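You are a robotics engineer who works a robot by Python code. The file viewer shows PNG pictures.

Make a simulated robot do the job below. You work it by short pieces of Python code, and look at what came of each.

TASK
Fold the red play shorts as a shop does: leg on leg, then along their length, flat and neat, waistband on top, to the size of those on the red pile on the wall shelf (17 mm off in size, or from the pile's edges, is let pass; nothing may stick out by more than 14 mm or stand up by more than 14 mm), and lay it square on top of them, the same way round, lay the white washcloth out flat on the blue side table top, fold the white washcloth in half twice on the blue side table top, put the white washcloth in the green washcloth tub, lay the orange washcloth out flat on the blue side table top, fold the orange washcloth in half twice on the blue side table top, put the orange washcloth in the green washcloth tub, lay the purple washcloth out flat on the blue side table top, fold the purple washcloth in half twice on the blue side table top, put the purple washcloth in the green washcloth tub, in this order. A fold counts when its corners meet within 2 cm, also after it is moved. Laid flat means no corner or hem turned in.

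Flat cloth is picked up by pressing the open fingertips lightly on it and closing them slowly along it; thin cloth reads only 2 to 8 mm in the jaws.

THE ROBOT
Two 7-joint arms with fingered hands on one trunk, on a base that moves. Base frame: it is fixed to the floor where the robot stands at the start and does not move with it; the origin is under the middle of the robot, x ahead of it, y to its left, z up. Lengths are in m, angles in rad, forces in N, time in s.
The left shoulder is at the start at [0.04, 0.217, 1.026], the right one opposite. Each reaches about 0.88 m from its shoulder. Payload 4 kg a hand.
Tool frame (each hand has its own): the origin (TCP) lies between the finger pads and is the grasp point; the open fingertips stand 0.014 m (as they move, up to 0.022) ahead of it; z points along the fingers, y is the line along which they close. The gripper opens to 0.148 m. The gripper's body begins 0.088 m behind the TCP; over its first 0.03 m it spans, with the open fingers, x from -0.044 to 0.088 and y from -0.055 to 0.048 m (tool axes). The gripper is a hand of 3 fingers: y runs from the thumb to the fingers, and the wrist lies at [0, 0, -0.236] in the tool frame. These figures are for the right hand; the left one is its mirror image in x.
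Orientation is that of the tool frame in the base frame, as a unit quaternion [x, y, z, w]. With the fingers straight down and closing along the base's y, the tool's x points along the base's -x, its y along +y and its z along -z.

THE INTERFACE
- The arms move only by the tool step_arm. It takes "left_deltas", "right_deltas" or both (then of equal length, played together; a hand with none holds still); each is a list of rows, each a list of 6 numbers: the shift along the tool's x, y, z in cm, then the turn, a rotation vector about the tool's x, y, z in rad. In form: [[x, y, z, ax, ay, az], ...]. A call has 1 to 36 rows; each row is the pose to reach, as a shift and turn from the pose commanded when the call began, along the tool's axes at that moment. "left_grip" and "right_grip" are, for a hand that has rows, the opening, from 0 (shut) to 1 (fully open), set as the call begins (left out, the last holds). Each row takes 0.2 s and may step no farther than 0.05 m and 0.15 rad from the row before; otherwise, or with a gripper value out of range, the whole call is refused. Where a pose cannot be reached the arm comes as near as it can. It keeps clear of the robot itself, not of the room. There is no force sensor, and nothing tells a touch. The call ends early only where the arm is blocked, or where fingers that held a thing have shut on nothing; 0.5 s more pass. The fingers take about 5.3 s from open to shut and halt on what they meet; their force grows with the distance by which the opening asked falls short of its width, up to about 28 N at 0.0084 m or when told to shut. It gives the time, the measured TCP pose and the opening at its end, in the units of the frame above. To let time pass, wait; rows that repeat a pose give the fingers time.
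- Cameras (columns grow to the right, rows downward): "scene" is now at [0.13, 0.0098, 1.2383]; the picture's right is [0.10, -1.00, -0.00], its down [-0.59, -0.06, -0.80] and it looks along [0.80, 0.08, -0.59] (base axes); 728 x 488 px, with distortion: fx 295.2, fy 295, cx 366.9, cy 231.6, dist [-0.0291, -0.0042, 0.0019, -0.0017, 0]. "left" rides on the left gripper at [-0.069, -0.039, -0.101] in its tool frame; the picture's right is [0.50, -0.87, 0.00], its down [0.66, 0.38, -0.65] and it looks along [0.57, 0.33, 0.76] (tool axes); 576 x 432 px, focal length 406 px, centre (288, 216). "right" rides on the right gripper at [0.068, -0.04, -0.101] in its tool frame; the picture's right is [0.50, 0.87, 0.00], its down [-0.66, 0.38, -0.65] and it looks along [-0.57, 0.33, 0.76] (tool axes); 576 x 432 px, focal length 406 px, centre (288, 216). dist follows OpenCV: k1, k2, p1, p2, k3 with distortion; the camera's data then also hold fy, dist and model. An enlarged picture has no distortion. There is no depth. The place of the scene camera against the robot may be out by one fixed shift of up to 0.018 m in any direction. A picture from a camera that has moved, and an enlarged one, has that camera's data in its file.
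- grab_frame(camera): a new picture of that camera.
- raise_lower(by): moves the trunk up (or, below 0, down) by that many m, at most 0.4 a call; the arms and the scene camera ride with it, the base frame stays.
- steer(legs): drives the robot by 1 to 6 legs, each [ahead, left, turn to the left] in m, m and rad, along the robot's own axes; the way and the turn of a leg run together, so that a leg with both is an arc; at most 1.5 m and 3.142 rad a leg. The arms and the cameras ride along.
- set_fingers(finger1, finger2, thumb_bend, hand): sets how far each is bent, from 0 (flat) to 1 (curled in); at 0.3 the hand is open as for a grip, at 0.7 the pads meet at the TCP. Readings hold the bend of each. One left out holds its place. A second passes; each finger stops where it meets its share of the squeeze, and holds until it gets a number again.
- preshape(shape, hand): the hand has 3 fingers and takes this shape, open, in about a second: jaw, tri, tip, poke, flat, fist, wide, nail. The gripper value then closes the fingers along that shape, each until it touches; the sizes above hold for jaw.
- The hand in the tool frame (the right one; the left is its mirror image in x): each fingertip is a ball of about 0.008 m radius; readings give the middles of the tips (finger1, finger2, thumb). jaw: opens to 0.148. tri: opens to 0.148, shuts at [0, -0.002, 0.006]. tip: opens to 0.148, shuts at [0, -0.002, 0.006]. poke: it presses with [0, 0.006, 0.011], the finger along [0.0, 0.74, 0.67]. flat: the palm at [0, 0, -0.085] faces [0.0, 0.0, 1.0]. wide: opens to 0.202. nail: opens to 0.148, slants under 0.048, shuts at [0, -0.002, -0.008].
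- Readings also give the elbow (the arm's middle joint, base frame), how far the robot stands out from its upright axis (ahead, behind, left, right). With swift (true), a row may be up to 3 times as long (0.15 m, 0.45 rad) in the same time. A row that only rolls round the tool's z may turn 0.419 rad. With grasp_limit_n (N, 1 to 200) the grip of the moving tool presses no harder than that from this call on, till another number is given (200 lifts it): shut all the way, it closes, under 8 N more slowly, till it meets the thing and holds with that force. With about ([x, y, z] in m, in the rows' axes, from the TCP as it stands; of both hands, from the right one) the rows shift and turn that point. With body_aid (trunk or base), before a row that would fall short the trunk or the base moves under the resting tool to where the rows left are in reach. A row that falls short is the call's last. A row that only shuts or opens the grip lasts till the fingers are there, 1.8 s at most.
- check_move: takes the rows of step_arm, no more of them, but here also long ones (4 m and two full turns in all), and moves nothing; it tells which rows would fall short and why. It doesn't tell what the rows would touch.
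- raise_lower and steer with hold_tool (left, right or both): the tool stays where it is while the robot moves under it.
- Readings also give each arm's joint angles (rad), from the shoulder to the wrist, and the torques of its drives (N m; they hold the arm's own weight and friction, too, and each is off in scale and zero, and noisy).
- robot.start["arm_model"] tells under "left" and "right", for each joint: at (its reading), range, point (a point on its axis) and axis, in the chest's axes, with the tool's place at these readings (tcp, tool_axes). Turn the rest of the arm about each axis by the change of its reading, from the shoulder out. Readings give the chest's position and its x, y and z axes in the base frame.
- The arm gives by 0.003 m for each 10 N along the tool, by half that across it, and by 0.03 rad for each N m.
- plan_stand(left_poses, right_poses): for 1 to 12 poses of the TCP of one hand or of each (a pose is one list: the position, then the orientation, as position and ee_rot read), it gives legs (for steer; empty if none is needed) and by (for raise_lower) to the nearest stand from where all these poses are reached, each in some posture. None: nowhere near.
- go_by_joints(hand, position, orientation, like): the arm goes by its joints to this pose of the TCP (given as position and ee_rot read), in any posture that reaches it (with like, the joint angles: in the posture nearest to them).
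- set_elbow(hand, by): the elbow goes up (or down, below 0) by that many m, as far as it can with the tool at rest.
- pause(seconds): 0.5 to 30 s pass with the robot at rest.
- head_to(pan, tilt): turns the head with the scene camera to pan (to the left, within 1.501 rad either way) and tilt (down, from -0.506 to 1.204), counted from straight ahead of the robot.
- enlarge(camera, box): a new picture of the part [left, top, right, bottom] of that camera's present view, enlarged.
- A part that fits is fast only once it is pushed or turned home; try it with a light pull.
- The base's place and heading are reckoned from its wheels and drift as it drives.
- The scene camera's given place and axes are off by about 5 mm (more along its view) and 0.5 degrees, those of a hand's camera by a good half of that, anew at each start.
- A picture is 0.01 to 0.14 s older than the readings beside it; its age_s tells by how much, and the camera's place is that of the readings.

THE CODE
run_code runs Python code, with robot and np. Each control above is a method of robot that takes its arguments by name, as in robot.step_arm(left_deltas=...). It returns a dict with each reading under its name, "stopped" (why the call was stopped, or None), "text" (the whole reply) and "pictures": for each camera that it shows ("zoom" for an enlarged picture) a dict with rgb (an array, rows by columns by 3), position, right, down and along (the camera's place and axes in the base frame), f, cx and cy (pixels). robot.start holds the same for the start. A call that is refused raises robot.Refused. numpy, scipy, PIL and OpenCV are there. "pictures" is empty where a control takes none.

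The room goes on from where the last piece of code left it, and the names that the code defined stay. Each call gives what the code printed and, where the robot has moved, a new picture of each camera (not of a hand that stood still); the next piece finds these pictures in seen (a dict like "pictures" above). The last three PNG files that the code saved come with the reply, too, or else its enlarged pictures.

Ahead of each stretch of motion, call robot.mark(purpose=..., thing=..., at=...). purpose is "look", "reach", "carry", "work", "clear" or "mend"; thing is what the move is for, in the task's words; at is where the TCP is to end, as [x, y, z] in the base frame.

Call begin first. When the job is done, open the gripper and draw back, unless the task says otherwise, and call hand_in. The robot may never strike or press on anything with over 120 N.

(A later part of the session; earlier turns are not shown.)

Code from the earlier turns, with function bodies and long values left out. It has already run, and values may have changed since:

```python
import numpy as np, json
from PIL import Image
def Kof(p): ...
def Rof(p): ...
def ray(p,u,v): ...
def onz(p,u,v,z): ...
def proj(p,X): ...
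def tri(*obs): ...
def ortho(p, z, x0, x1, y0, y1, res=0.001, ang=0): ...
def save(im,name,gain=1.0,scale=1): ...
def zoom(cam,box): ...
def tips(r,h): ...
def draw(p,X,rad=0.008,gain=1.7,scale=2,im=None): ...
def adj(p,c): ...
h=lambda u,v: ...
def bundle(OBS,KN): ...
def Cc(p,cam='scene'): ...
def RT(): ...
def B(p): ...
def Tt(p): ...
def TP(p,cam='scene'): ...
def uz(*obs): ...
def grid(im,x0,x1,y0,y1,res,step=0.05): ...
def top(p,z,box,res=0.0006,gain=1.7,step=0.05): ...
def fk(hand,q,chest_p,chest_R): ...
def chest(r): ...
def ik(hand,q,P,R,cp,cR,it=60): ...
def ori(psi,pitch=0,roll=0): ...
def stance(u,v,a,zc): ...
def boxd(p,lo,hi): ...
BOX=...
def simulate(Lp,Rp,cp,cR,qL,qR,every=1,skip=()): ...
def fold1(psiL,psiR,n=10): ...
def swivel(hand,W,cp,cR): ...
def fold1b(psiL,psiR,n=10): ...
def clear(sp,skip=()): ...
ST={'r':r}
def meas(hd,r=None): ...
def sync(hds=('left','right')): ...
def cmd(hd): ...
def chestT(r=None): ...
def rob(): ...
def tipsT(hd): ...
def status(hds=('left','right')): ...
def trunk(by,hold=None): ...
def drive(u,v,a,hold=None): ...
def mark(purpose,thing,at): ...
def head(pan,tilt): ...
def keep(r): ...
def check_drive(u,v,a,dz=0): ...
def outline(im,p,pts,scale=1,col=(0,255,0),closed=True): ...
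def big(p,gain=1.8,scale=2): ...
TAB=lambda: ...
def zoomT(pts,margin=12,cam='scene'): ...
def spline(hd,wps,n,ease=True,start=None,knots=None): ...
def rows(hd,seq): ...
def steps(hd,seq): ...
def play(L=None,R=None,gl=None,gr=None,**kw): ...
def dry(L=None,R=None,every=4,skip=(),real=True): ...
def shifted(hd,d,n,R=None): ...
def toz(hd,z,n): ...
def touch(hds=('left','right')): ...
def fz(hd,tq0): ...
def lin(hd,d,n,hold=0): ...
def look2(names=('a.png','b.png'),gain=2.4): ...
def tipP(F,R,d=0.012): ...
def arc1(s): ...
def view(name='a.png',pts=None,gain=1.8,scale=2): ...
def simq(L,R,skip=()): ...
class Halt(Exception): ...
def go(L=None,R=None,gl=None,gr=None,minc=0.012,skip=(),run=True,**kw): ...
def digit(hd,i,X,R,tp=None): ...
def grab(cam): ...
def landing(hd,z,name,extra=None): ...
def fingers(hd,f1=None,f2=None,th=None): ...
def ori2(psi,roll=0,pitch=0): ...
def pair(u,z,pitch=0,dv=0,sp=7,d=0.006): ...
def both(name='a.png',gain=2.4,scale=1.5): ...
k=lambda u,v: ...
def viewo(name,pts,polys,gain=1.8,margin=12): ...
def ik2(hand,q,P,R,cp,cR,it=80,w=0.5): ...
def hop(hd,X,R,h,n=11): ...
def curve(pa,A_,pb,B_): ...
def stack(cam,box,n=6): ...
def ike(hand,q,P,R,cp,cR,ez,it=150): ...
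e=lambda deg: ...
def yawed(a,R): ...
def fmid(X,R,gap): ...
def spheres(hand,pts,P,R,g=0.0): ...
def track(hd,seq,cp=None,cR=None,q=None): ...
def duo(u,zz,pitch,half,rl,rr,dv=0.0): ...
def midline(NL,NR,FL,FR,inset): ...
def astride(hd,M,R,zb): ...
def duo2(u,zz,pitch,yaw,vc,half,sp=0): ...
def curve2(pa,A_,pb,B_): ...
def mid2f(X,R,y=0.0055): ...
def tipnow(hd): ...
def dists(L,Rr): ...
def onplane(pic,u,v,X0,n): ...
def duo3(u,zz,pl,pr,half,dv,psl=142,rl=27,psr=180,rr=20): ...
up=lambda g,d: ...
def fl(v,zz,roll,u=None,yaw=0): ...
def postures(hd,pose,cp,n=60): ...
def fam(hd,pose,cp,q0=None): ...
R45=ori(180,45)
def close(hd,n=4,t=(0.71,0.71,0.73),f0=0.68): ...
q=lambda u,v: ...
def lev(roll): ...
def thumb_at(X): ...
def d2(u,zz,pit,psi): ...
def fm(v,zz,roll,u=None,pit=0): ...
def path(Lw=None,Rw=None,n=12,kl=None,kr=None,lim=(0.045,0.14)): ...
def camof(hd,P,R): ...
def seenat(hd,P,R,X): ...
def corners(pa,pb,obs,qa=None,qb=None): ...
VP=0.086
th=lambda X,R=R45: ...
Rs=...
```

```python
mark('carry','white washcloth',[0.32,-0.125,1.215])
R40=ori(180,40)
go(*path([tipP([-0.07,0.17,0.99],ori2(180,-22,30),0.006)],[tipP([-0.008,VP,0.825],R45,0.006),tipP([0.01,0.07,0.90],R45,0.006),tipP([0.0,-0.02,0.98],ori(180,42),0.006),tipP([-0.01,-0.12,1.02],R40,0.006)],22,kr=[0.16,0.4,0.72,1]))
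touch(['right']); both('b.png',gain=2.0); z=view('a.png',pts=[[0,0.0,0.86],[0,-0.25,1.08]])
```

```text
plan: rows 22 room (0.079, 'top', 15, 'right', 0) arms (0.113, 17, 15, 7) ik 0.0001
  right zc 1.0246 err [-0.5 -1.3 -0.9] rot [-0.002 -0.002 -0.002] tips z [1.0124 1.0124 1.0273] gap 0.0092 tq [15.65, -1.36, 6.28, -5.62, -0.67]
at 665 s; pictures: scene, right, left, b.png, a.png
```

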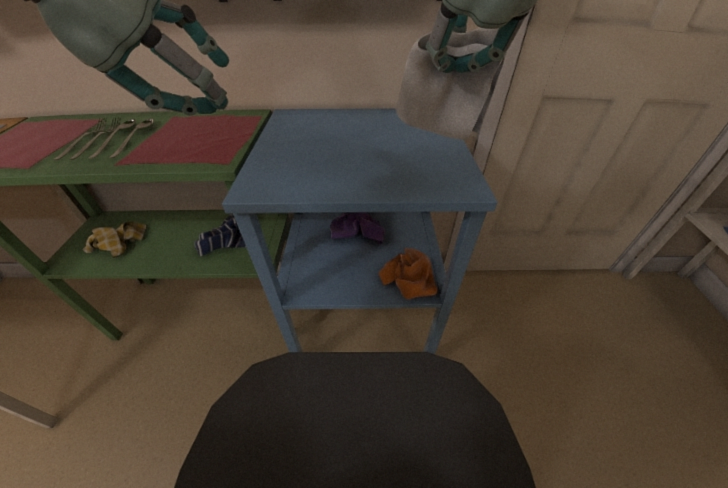

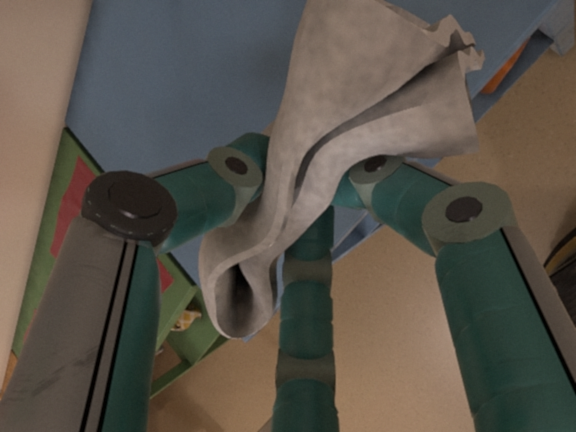

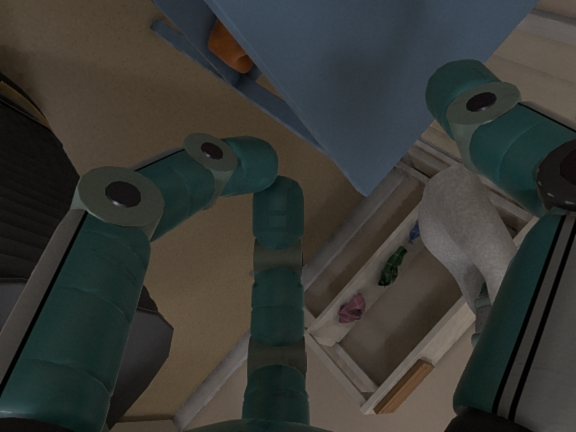

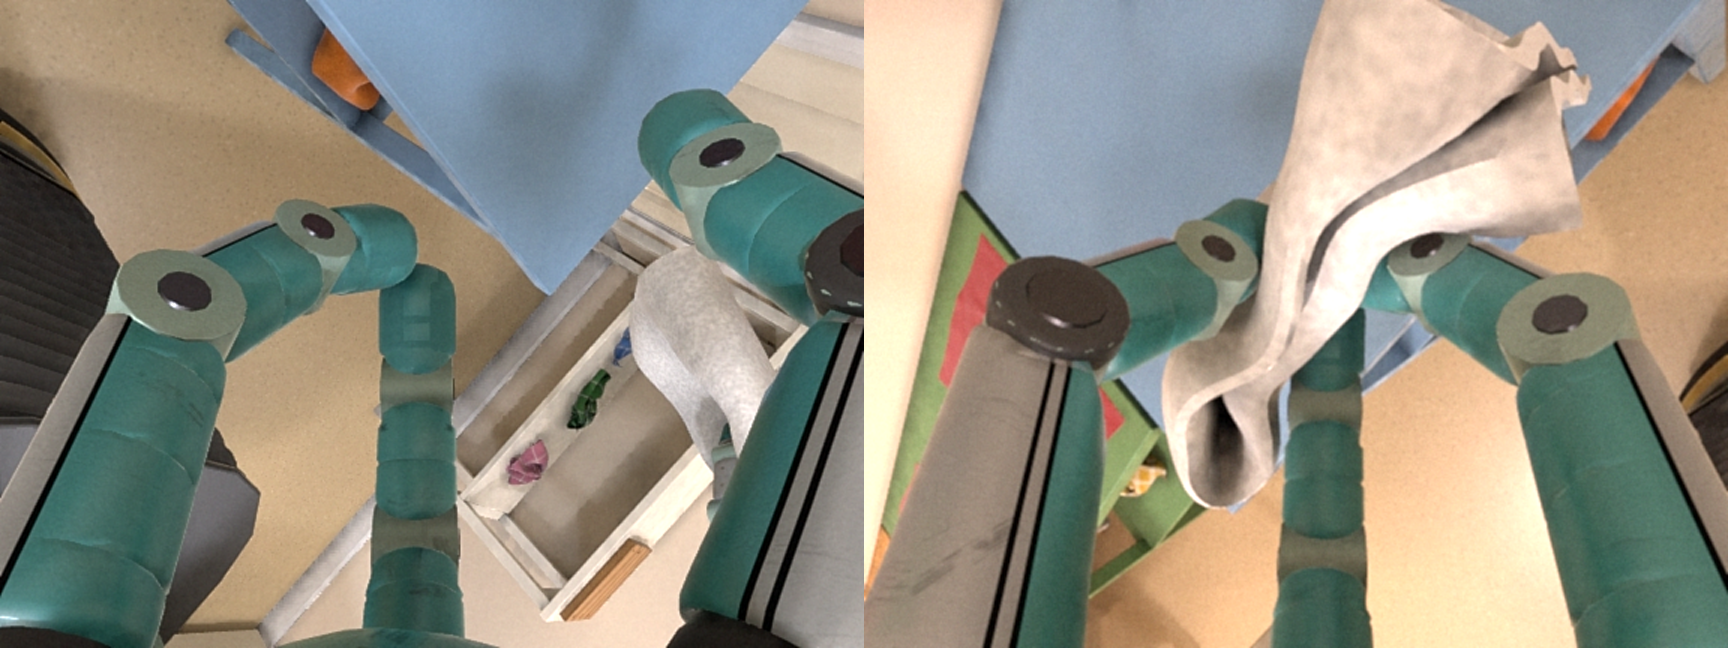

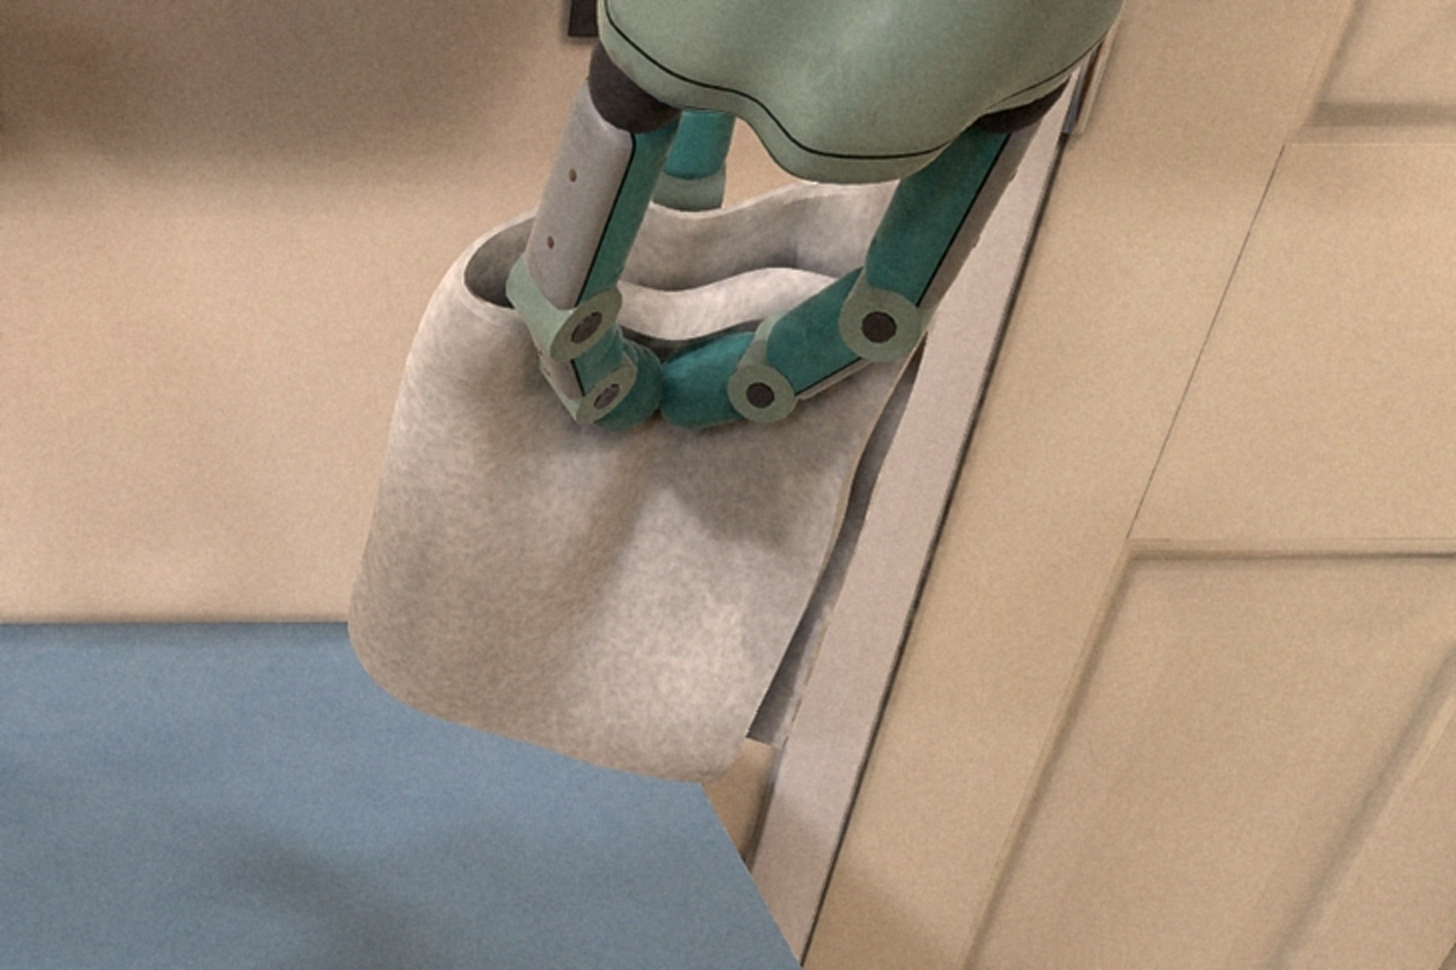

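```python
zc=stack('right',[420,0,520,90],6); Image.fromarray(big(zc,2.2,1.6)).save('c.png')
print(check_drive(-0.543,0.0071,-0.007,0.40))
r=trunk(0.40); print(r['stopped'])
print(check_drive(-0.325,0.0,0.0))
r=drive(-0.325,0.0,0.0); print(r['stopped']); status()
z=view('a.png',pts=[[0.23,0.28,1.17],[0.45,0.28,1.3],[0.45,-0.28,1.45],[0.2,-0.28,1.17]])
```

```text
(0.231, 'shelf', 17, 'right', np.float64(0.36))
None
(0.132, 'tub', 17, 'right', np.float64(1.0))
None
left tcp [0.1469 0.1693 1.3942] err mm [0. 0. 0.] rot 0.000 gap 0.0491 bend [0.7, 0.7, 0.44] 
   q [2.519, 0.857, -1.874, 1.904, -1.492, 1.41, 0.55] elb [-0.126  0.473  1.508] (0.208, 'shelf', 17)
right tcp [ 0.2079 -0.1222  1.4238] err mm [0. 0. 0.] rot 0.000 gap 0.0092 bend [0.68, 0.68, 0.69] 
   q [2.525, 0.494, -1.89, 1.754, -1.859, 1.599, 0.723] elb [-0.082 -0.366  1.57 ] (0.131, 'tub', 17)
arms 0.233 t 673.5 chest z 1.3013 robot [-0.3214 -0.0019  0.002 ] stopped None
at 675 s; pictures: scene, right, left, c.png, a.png
```

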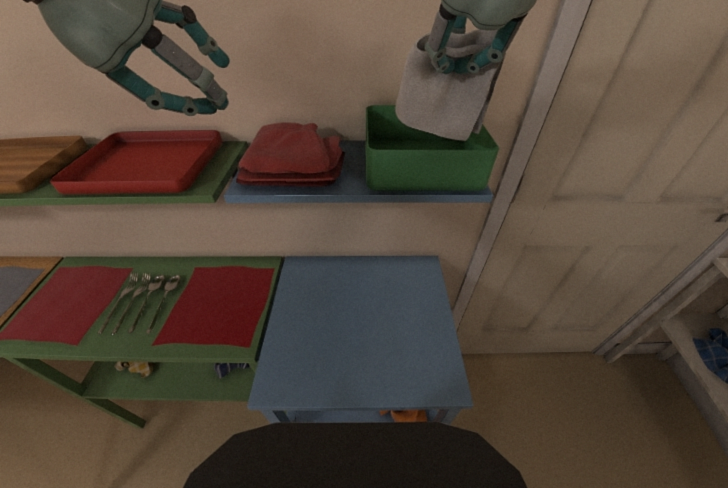

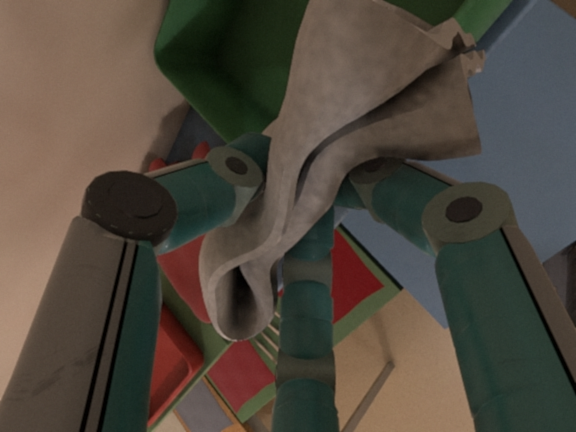

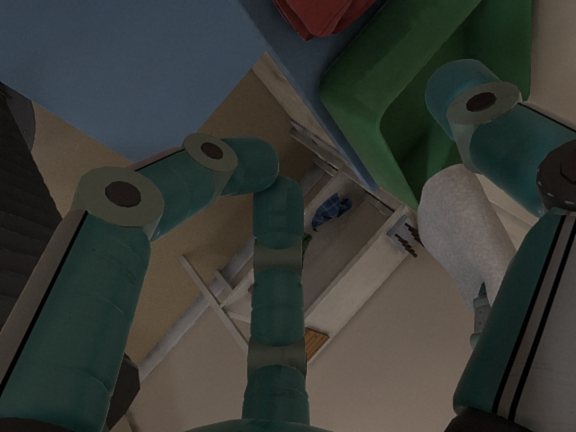

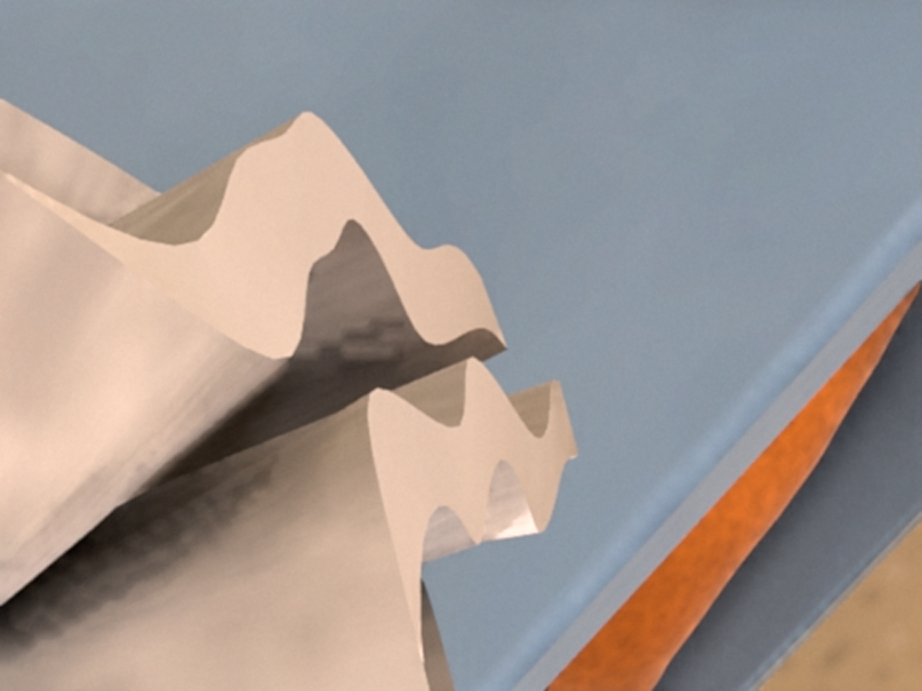

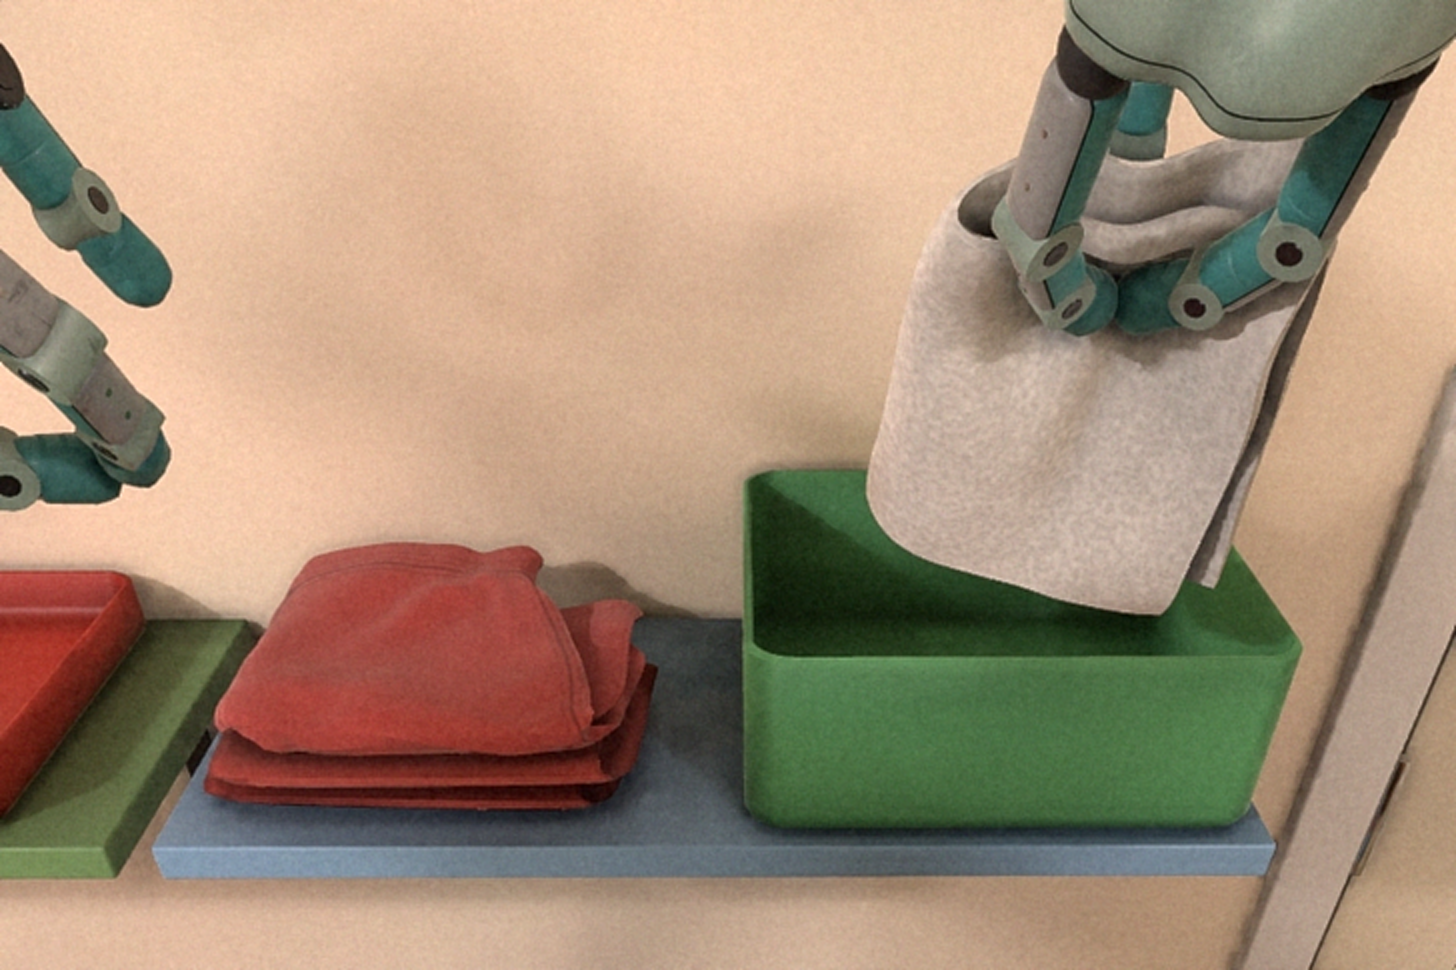

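```python
pl=TP(grab('left'),'left'); pr=TP(grab('right'),'right')
def onu(p,a,b,uu): o,d=ray(p,a,b); return o+d*(uu-o[0])/d[0]
print('shelf front',onz(z,*h(155,848),1.19),onz(z,*h(1275,845),1.19))
fb=onz(z,*h(1000,827),1.19); print('front bottom',fb)
fr=onu(z,*h(1000,656),fb[0]); print('front rim',fr)
for p_ in[(742,620),(744,490),(1301,640),(1235,548),(800,469)]: print(p_,np.round(onz(z,*h(*p_),fr[2]),4))
print('inner back floor line',np.round(onz(z,*h(850,622),1.194),4))
print('corner low',tri((z,*h(1160,613)),(pr,483,66)),'far corner',tri((z,*h(1216,587)),(pr,474,42)))
print('nose low',tri((z,*h(885,535)),(pl,440,172)))
print(tipnow('right'))
```

```text
shelf front [0.2286 0.2481 1.19  ] [ 0.2296 -0.246   1.19  ]
front bottom [ 0.2434 -0.1265  1.19  ]
front rim [ 0.2434 -0.1145  1.2739]
(742, 620) [ 0.2748 -0.0106  1.2739]
(744, 490) [ 0.4158 -0.0116  1.2739]
(1301, 640) [ 0.2566 -0.2402  1.2739]
(1235, 548) [ 0.3461 -0.2392  1.2739]
(800, 469) [ 0.444  -0.0408  1.2739]
inner back floor line [ 0.4333 -0.0708  1.194 ]
corner low (array([ 0.2086, -0.1681,  1.3074]), [0.0057, 0.0057]) far corner (array([ 0.2145, -0.1805,  1.3168]), [0.0015, 0.0015])
nose low (array([ 0.2517, -0.0661,  1.323 ]), [0.0031, 0.0031])
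[ 0.2117 -0.1222  1.4192]
at 675 s; pictures: none, as the robot has not moved
```

```python
BOX.pop('tub',None)
BOX.update(tubF=([0.2434,-0.24,1.19],[0.248,-0.011,1.275]),tubB=([0.438,-0.24,1.19],[0.445,-0.011,1.275]),tubL=([0.2434,-0.016,1.19],[0.445,-0.011,1.275]),tubR=([0.2434,-0.24,1.19],[0.445,-0.235,1.275]))
VT=-0.127
tw=lambda u,zz,p,v=None,psi=180: tipP([u,VT if v is None else v,zz],ori(psi,p),0.006)
L_,A=path(None,[tw(0.30,1.425,38),tw(0.368,1.398,35),tw(0.388,1.355,33),tw(0.400,1.322,32)],16)
D_=spline('right',[tw(0.394,1.303,32),tw(0.370,1.280,29),tw(0.342,1.248,20),tw(0.317,1.2175,6)],14,start=A[-1])
print(track('right',A),track('right',A+D_)); go(None,A+D_,run=False,minc=-0.05)
go(None,A,minc=0.003); touch(['right']); both('b.png',gain=2.4); tp_=[[0.23,0.0,1.17],[0.45,0.0,1.3],[0.45,-0.28,1.42],[0.2,-0.28,1.17]]; z=view('a.png',pts=tp_)
```

```text
(np.float64(0.0002), (0.46, 1), (0.038, 'wall', 17), array([ 2.1 ,  0.21, -1.96,  0.9 , -1.77,  1.48,  0.23]), array([ 0.04, -0.27,  1.48])) (np.float64(0.0002), (0.46, 1), (0.021, 'shelf', 17), array([ 2.01,  0.21, -2.04,  0.93, -1.62,  1.78,  0.07]), array([ 0.05, -0.27,  1.45]))
plan: rows 30 room (0.021, 'shelf', 17, 'right', 29) arms (0.234, 16, 15, 0) ik 0.0001
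plan: rows 16 room (0.038, 'wall', 17, 'right', 15) arms (0.234, 16, 15, 0) ik 0.0001
  right zc 1.3271 err [-2.6 -0.8  1.6] rot [-0.002  0.001 -0.001] tips z [1.3179 1.3178 1.3296] gap 0.0092 tq [25.29, 0.93, 6.29, -4.12, -0.18]
at 679 s; pictures: scene, right, b.png, a.png
```

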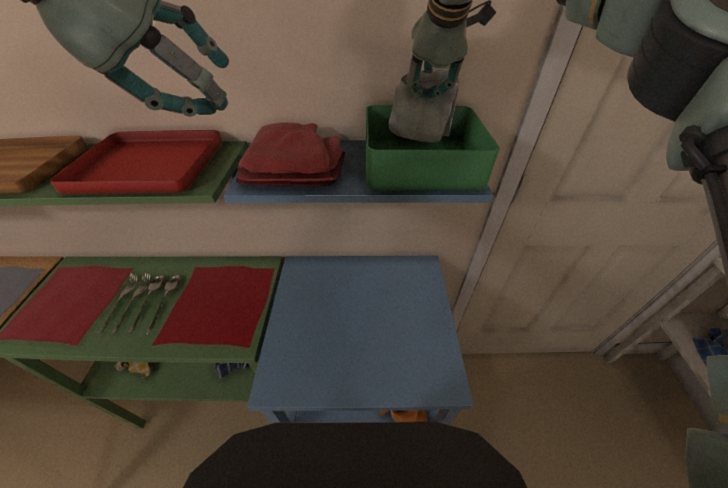

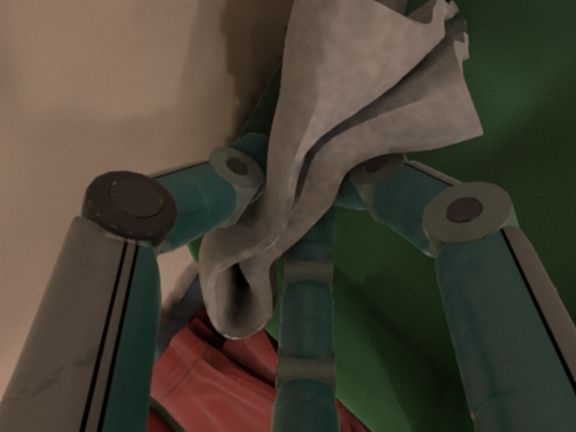

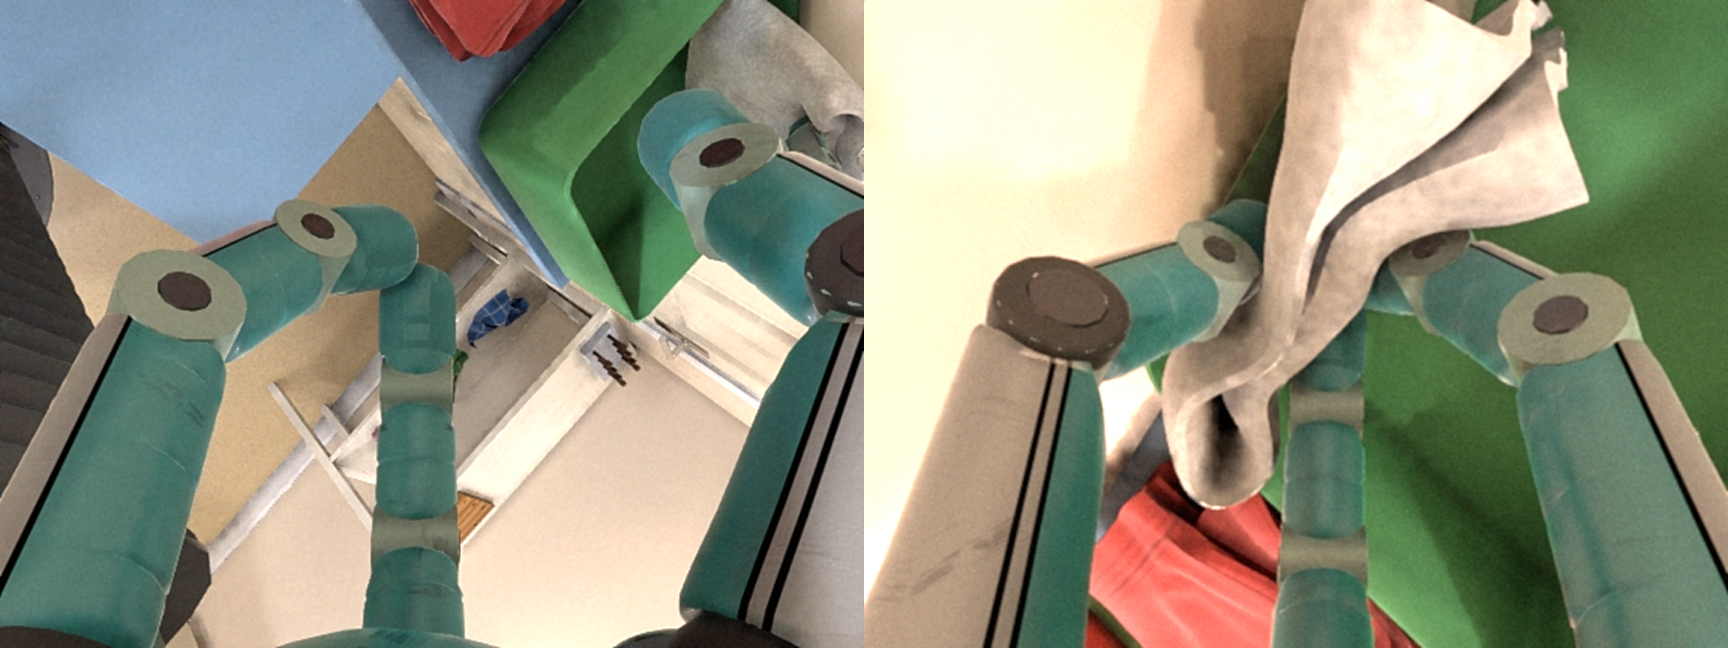

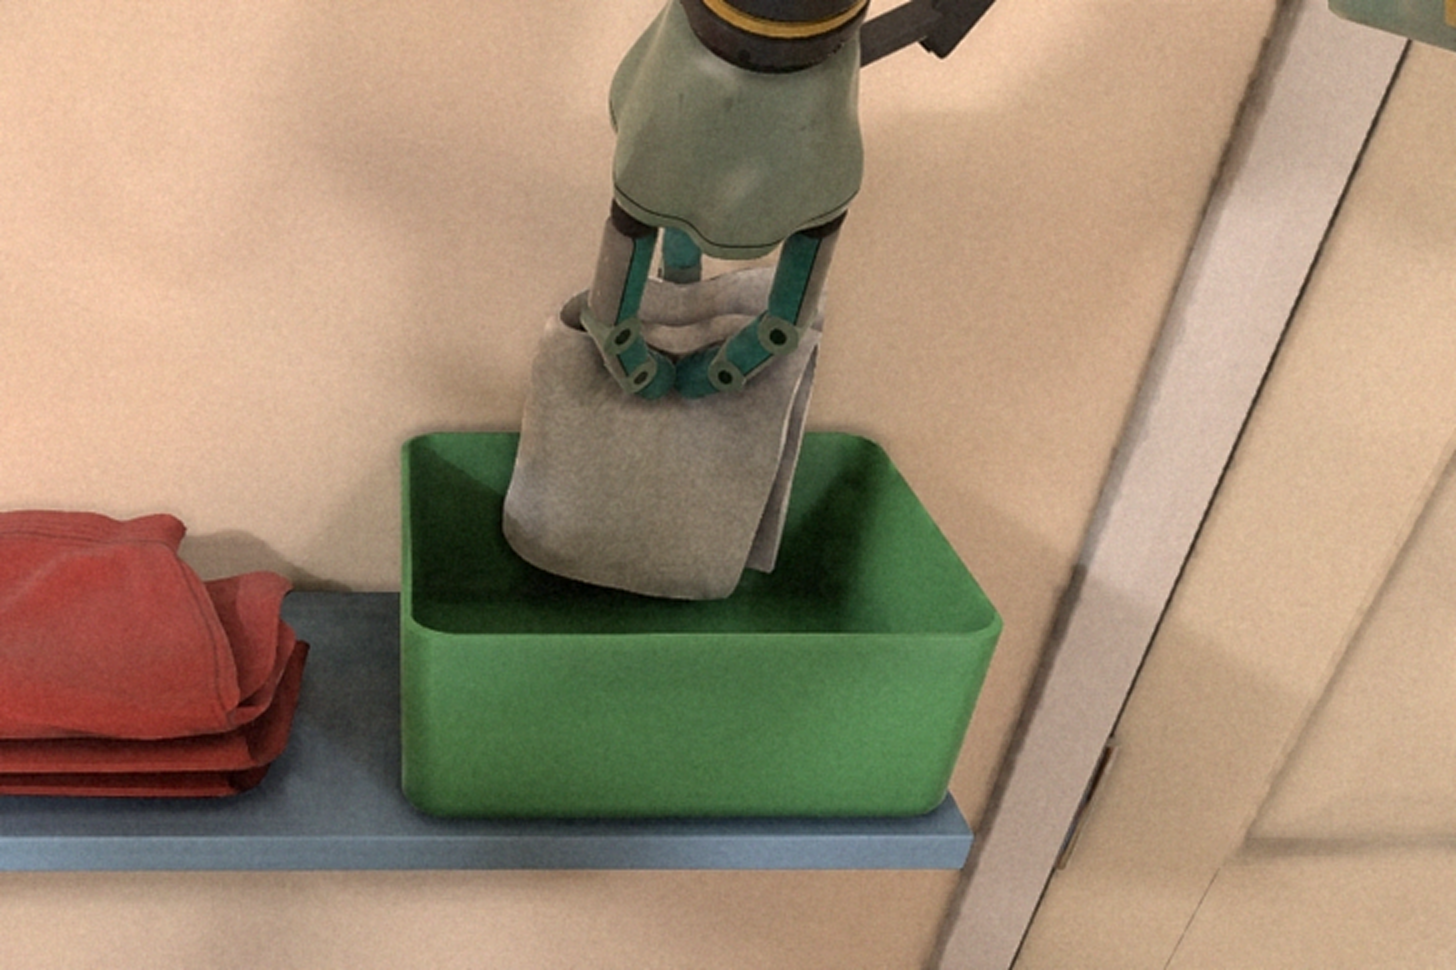

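```python
L_,A=path(None,[tw(0.401,1.306,32),tw(0.386,1.293,31),tw(0.364,1.273,28)],8)
go(None,A,minc=0.003); touch(['right']); both('b.png',gain=2.4); z=view('a.png',pts=tp_)
```

```text
plan: rows 8 room (0.037, 'wall', 17, 'right', 1) arms (0.252, 17, 12, 7) ik 0.0002
  right zc 1.2783 err [-2.9 -1.1  1.6] rot [ 0.004  0.001 -0.   ] tips z [1.2693 1.2694 1.2797] gap 0.0092 tq [23.36, 0.34, 7.56, -4.48, -0.39]
at 682 s; pictures: scene, right, b.png, a.png
```

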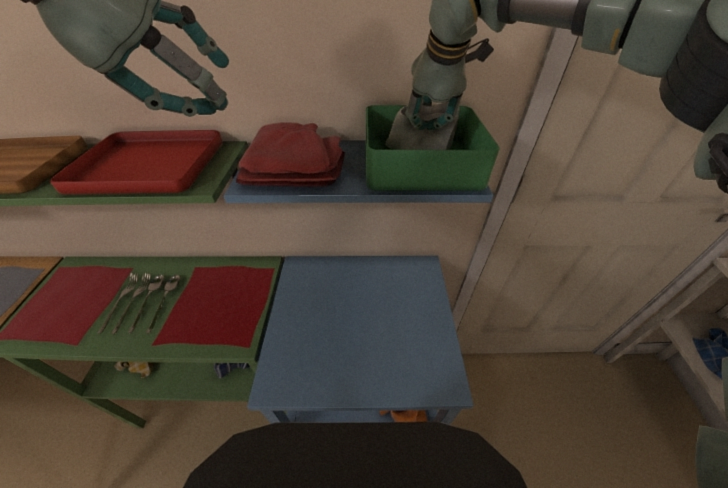

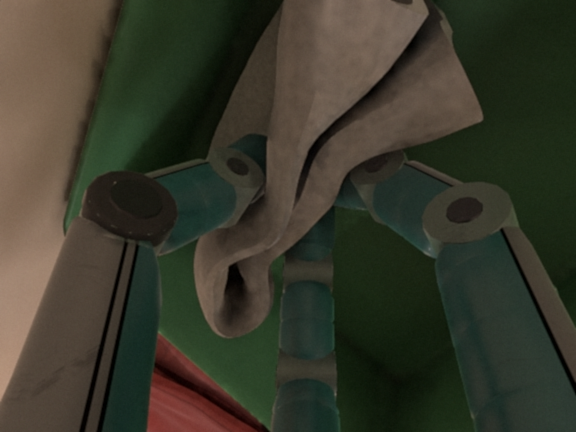

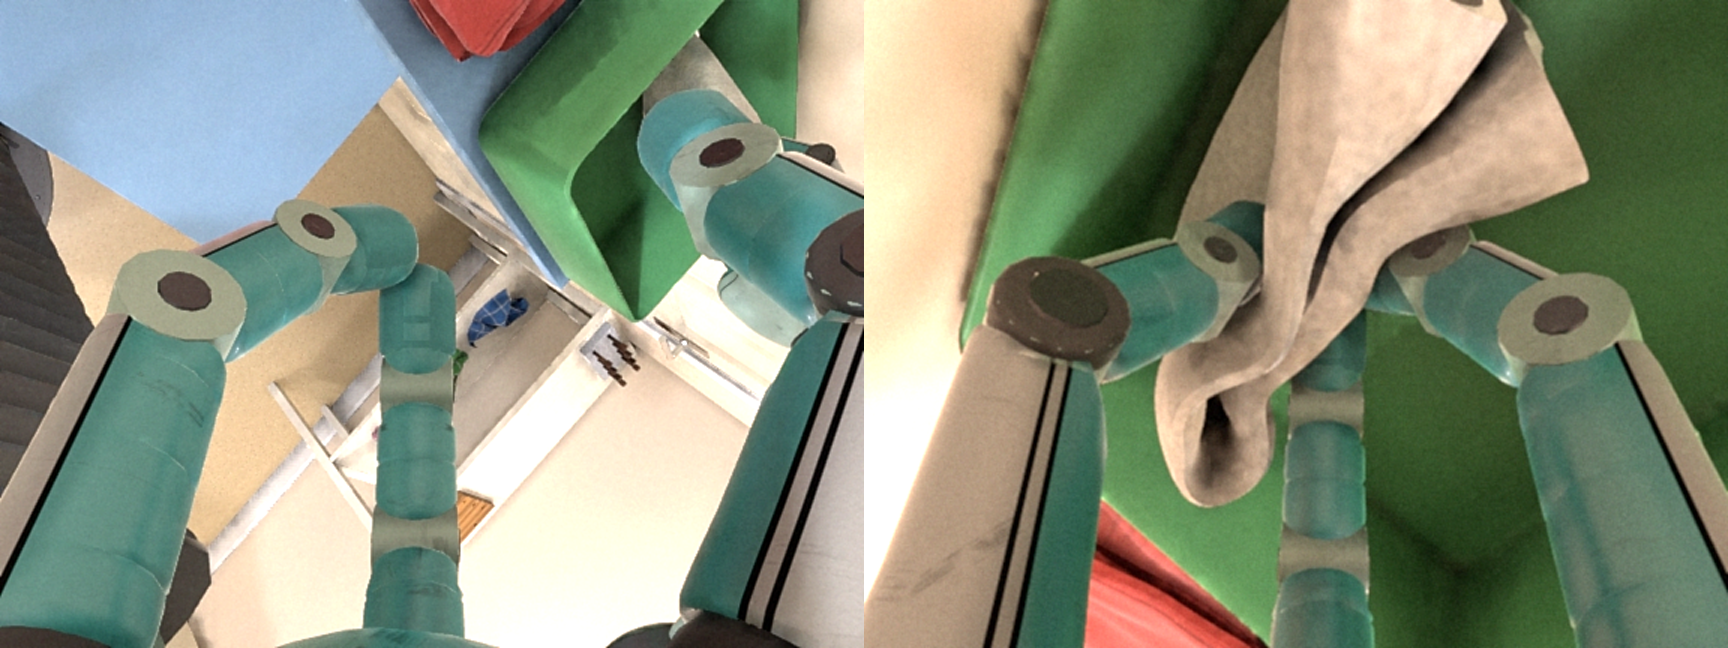

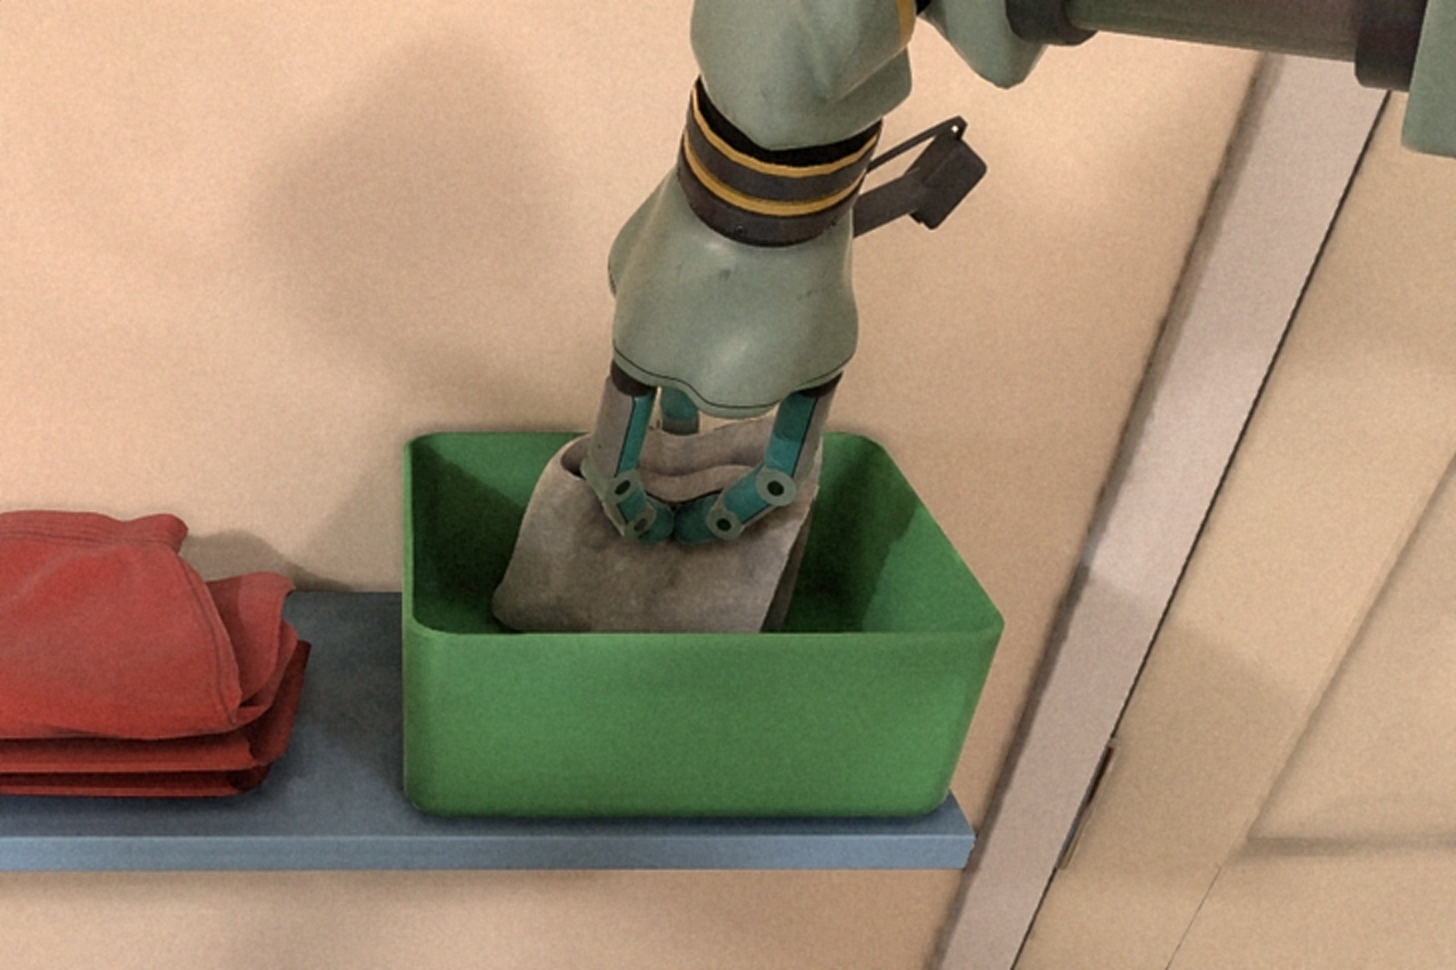

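```python
L_,A=path(None,[tw(0.341,1.245,19),tw(0.320,1.2165,6)],9)
go(None,A,minc=0.003); touch(['right']); print(tipsT('right')); both('b.png',gain=2.6); z=view('a.png',pts=tp_)
```

```text
plan: rows 9 room (0.02, 'shelf', 17, 'right', 8) arms (0.252, 17, 12, 0) ik 0.0001
  right zc 1.2225 err [-2.  -0.3  1.7] rot [-0.004 -0.002 -0.001] tips z [1.2162 1.2157 1.2184] gap 0.0092 tq [23.9, 0.28, 5.46, -4.45, 0.2]
[[ 0.3085 -0.1352  1.2162]
 [ 0.3094 -0.12    1.2157]
 [ 0.3309 -0.1279  1.2184]]
at 684 s; pictures: scene, right, b.png, a.png
```

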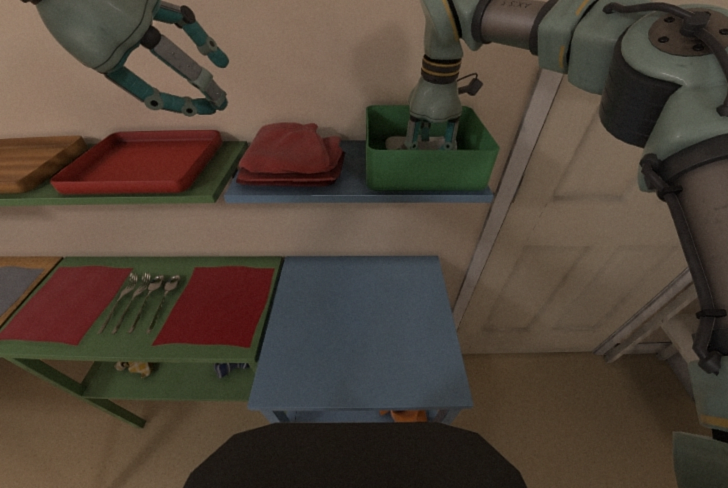

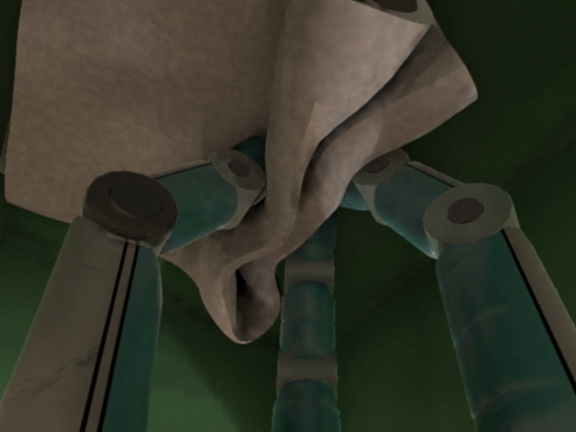

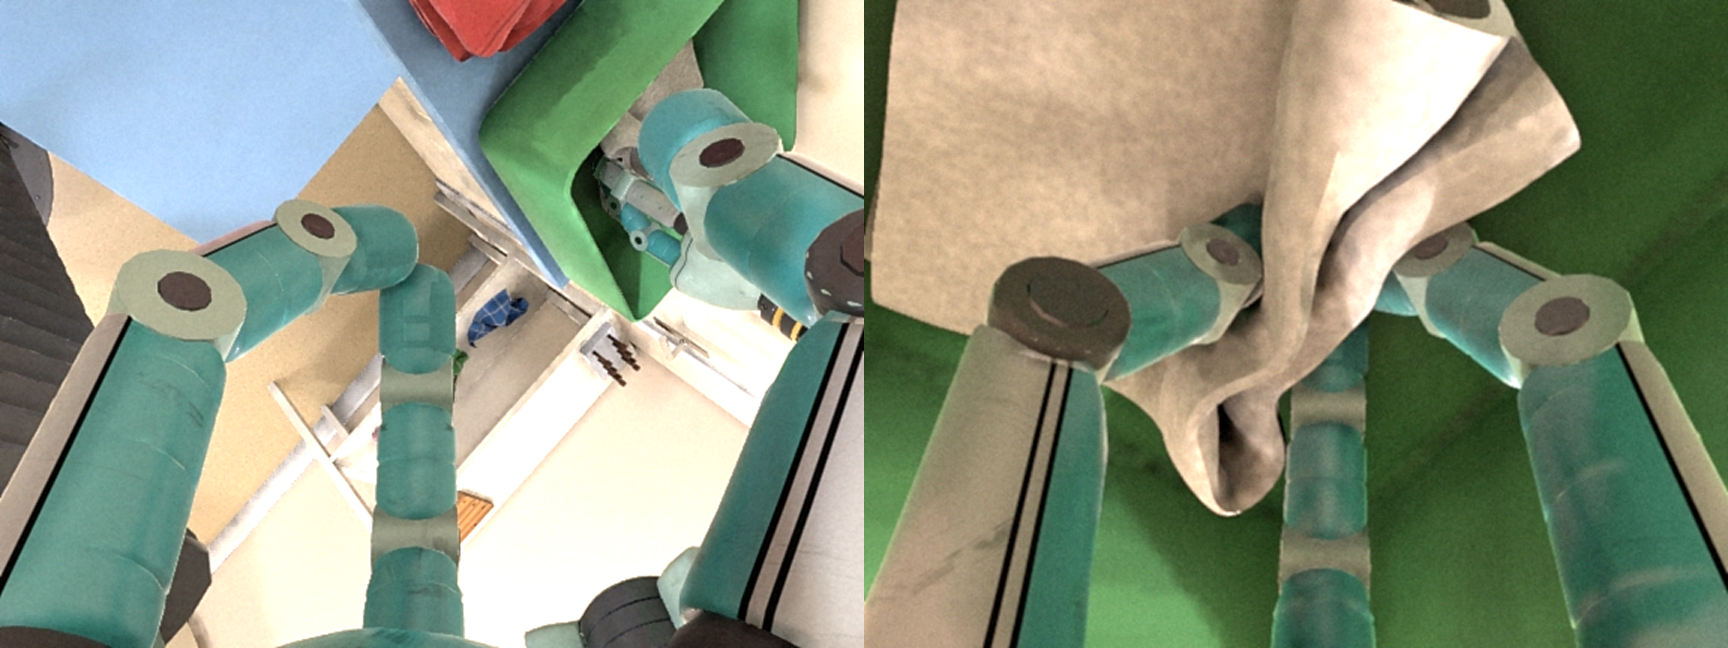

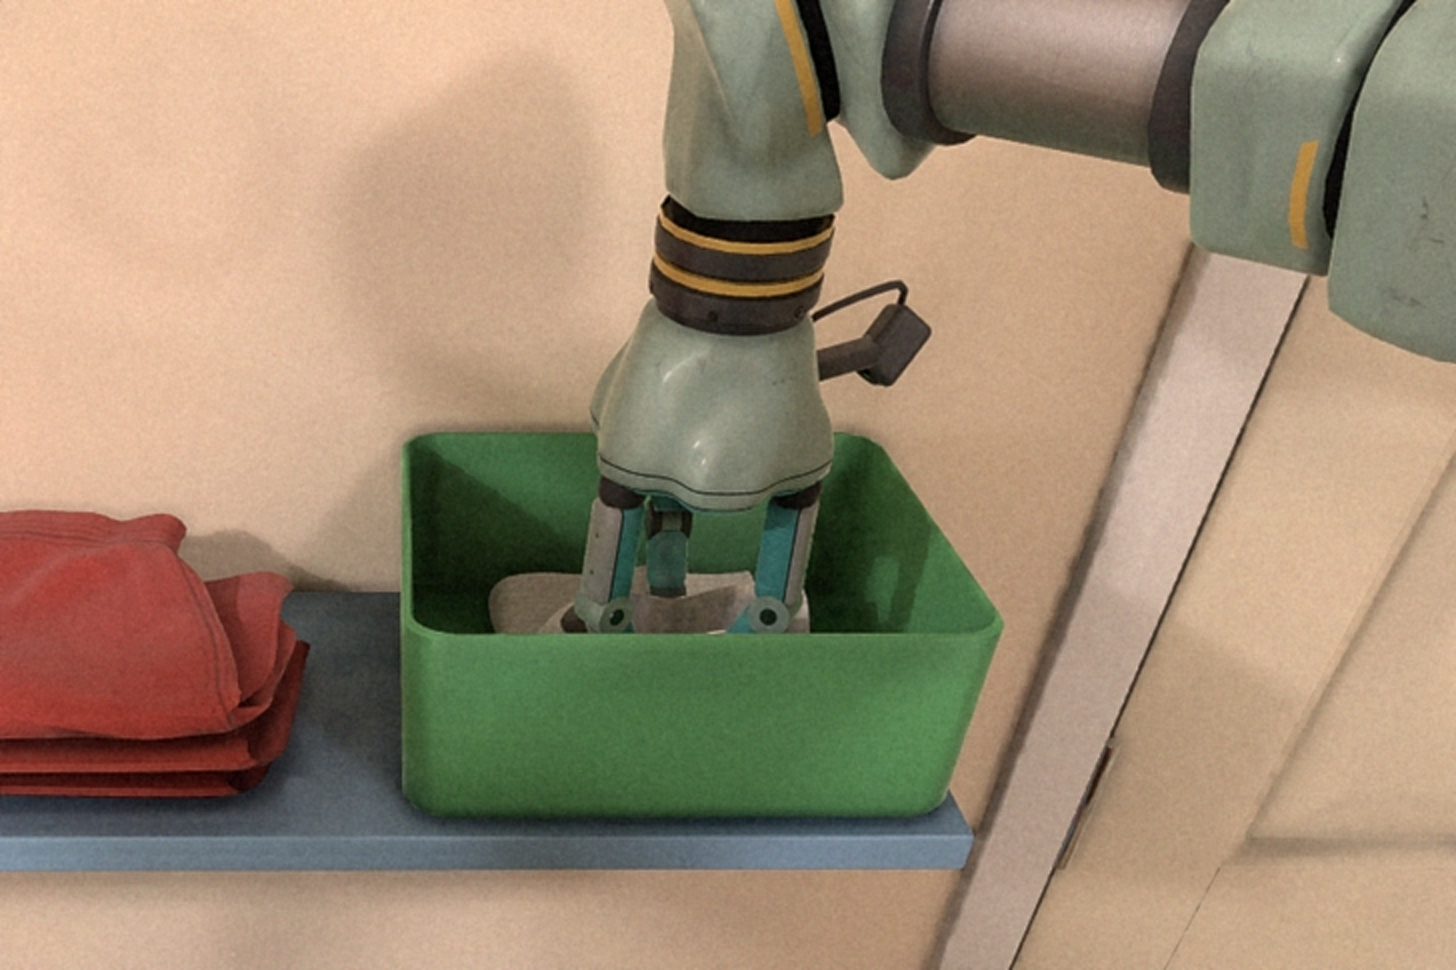

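```python
mark('clear','white washcloth',[0.33,-0.13,1.36])
fingers('right',0.52,0.52,None); print(ST['r']['right_bend'])
fingers('right',0.33,0.33,None); print(ST['r']['right_bend']); touch(['right']); print(tipsT('right'))
Image.fromarray(big(grab('right'),2.6,1.6)).save('b.png'); z=view('a.png',pts=tp_)
```

```text
[0.52, 0.52, 0.72]
[0.33, 0.33, 0.73]
  right zc 1.2225 err [-2.2 -0.2  1.1] rot [-0.004  0.    -0.001] tips z [1.2144 1.214  1.2209] gap 0.0623 tq [24.98, 0.56, 6.17, -3.97, 0.06]
[[ 0.2796 -0.1931  1.2144]
 [ 0.28   -0.0607  1.214 ]
 [ 0.3197 -0.1271  1.2209]]
at 686 s; pictures: scene, right, b.png, a.png
```

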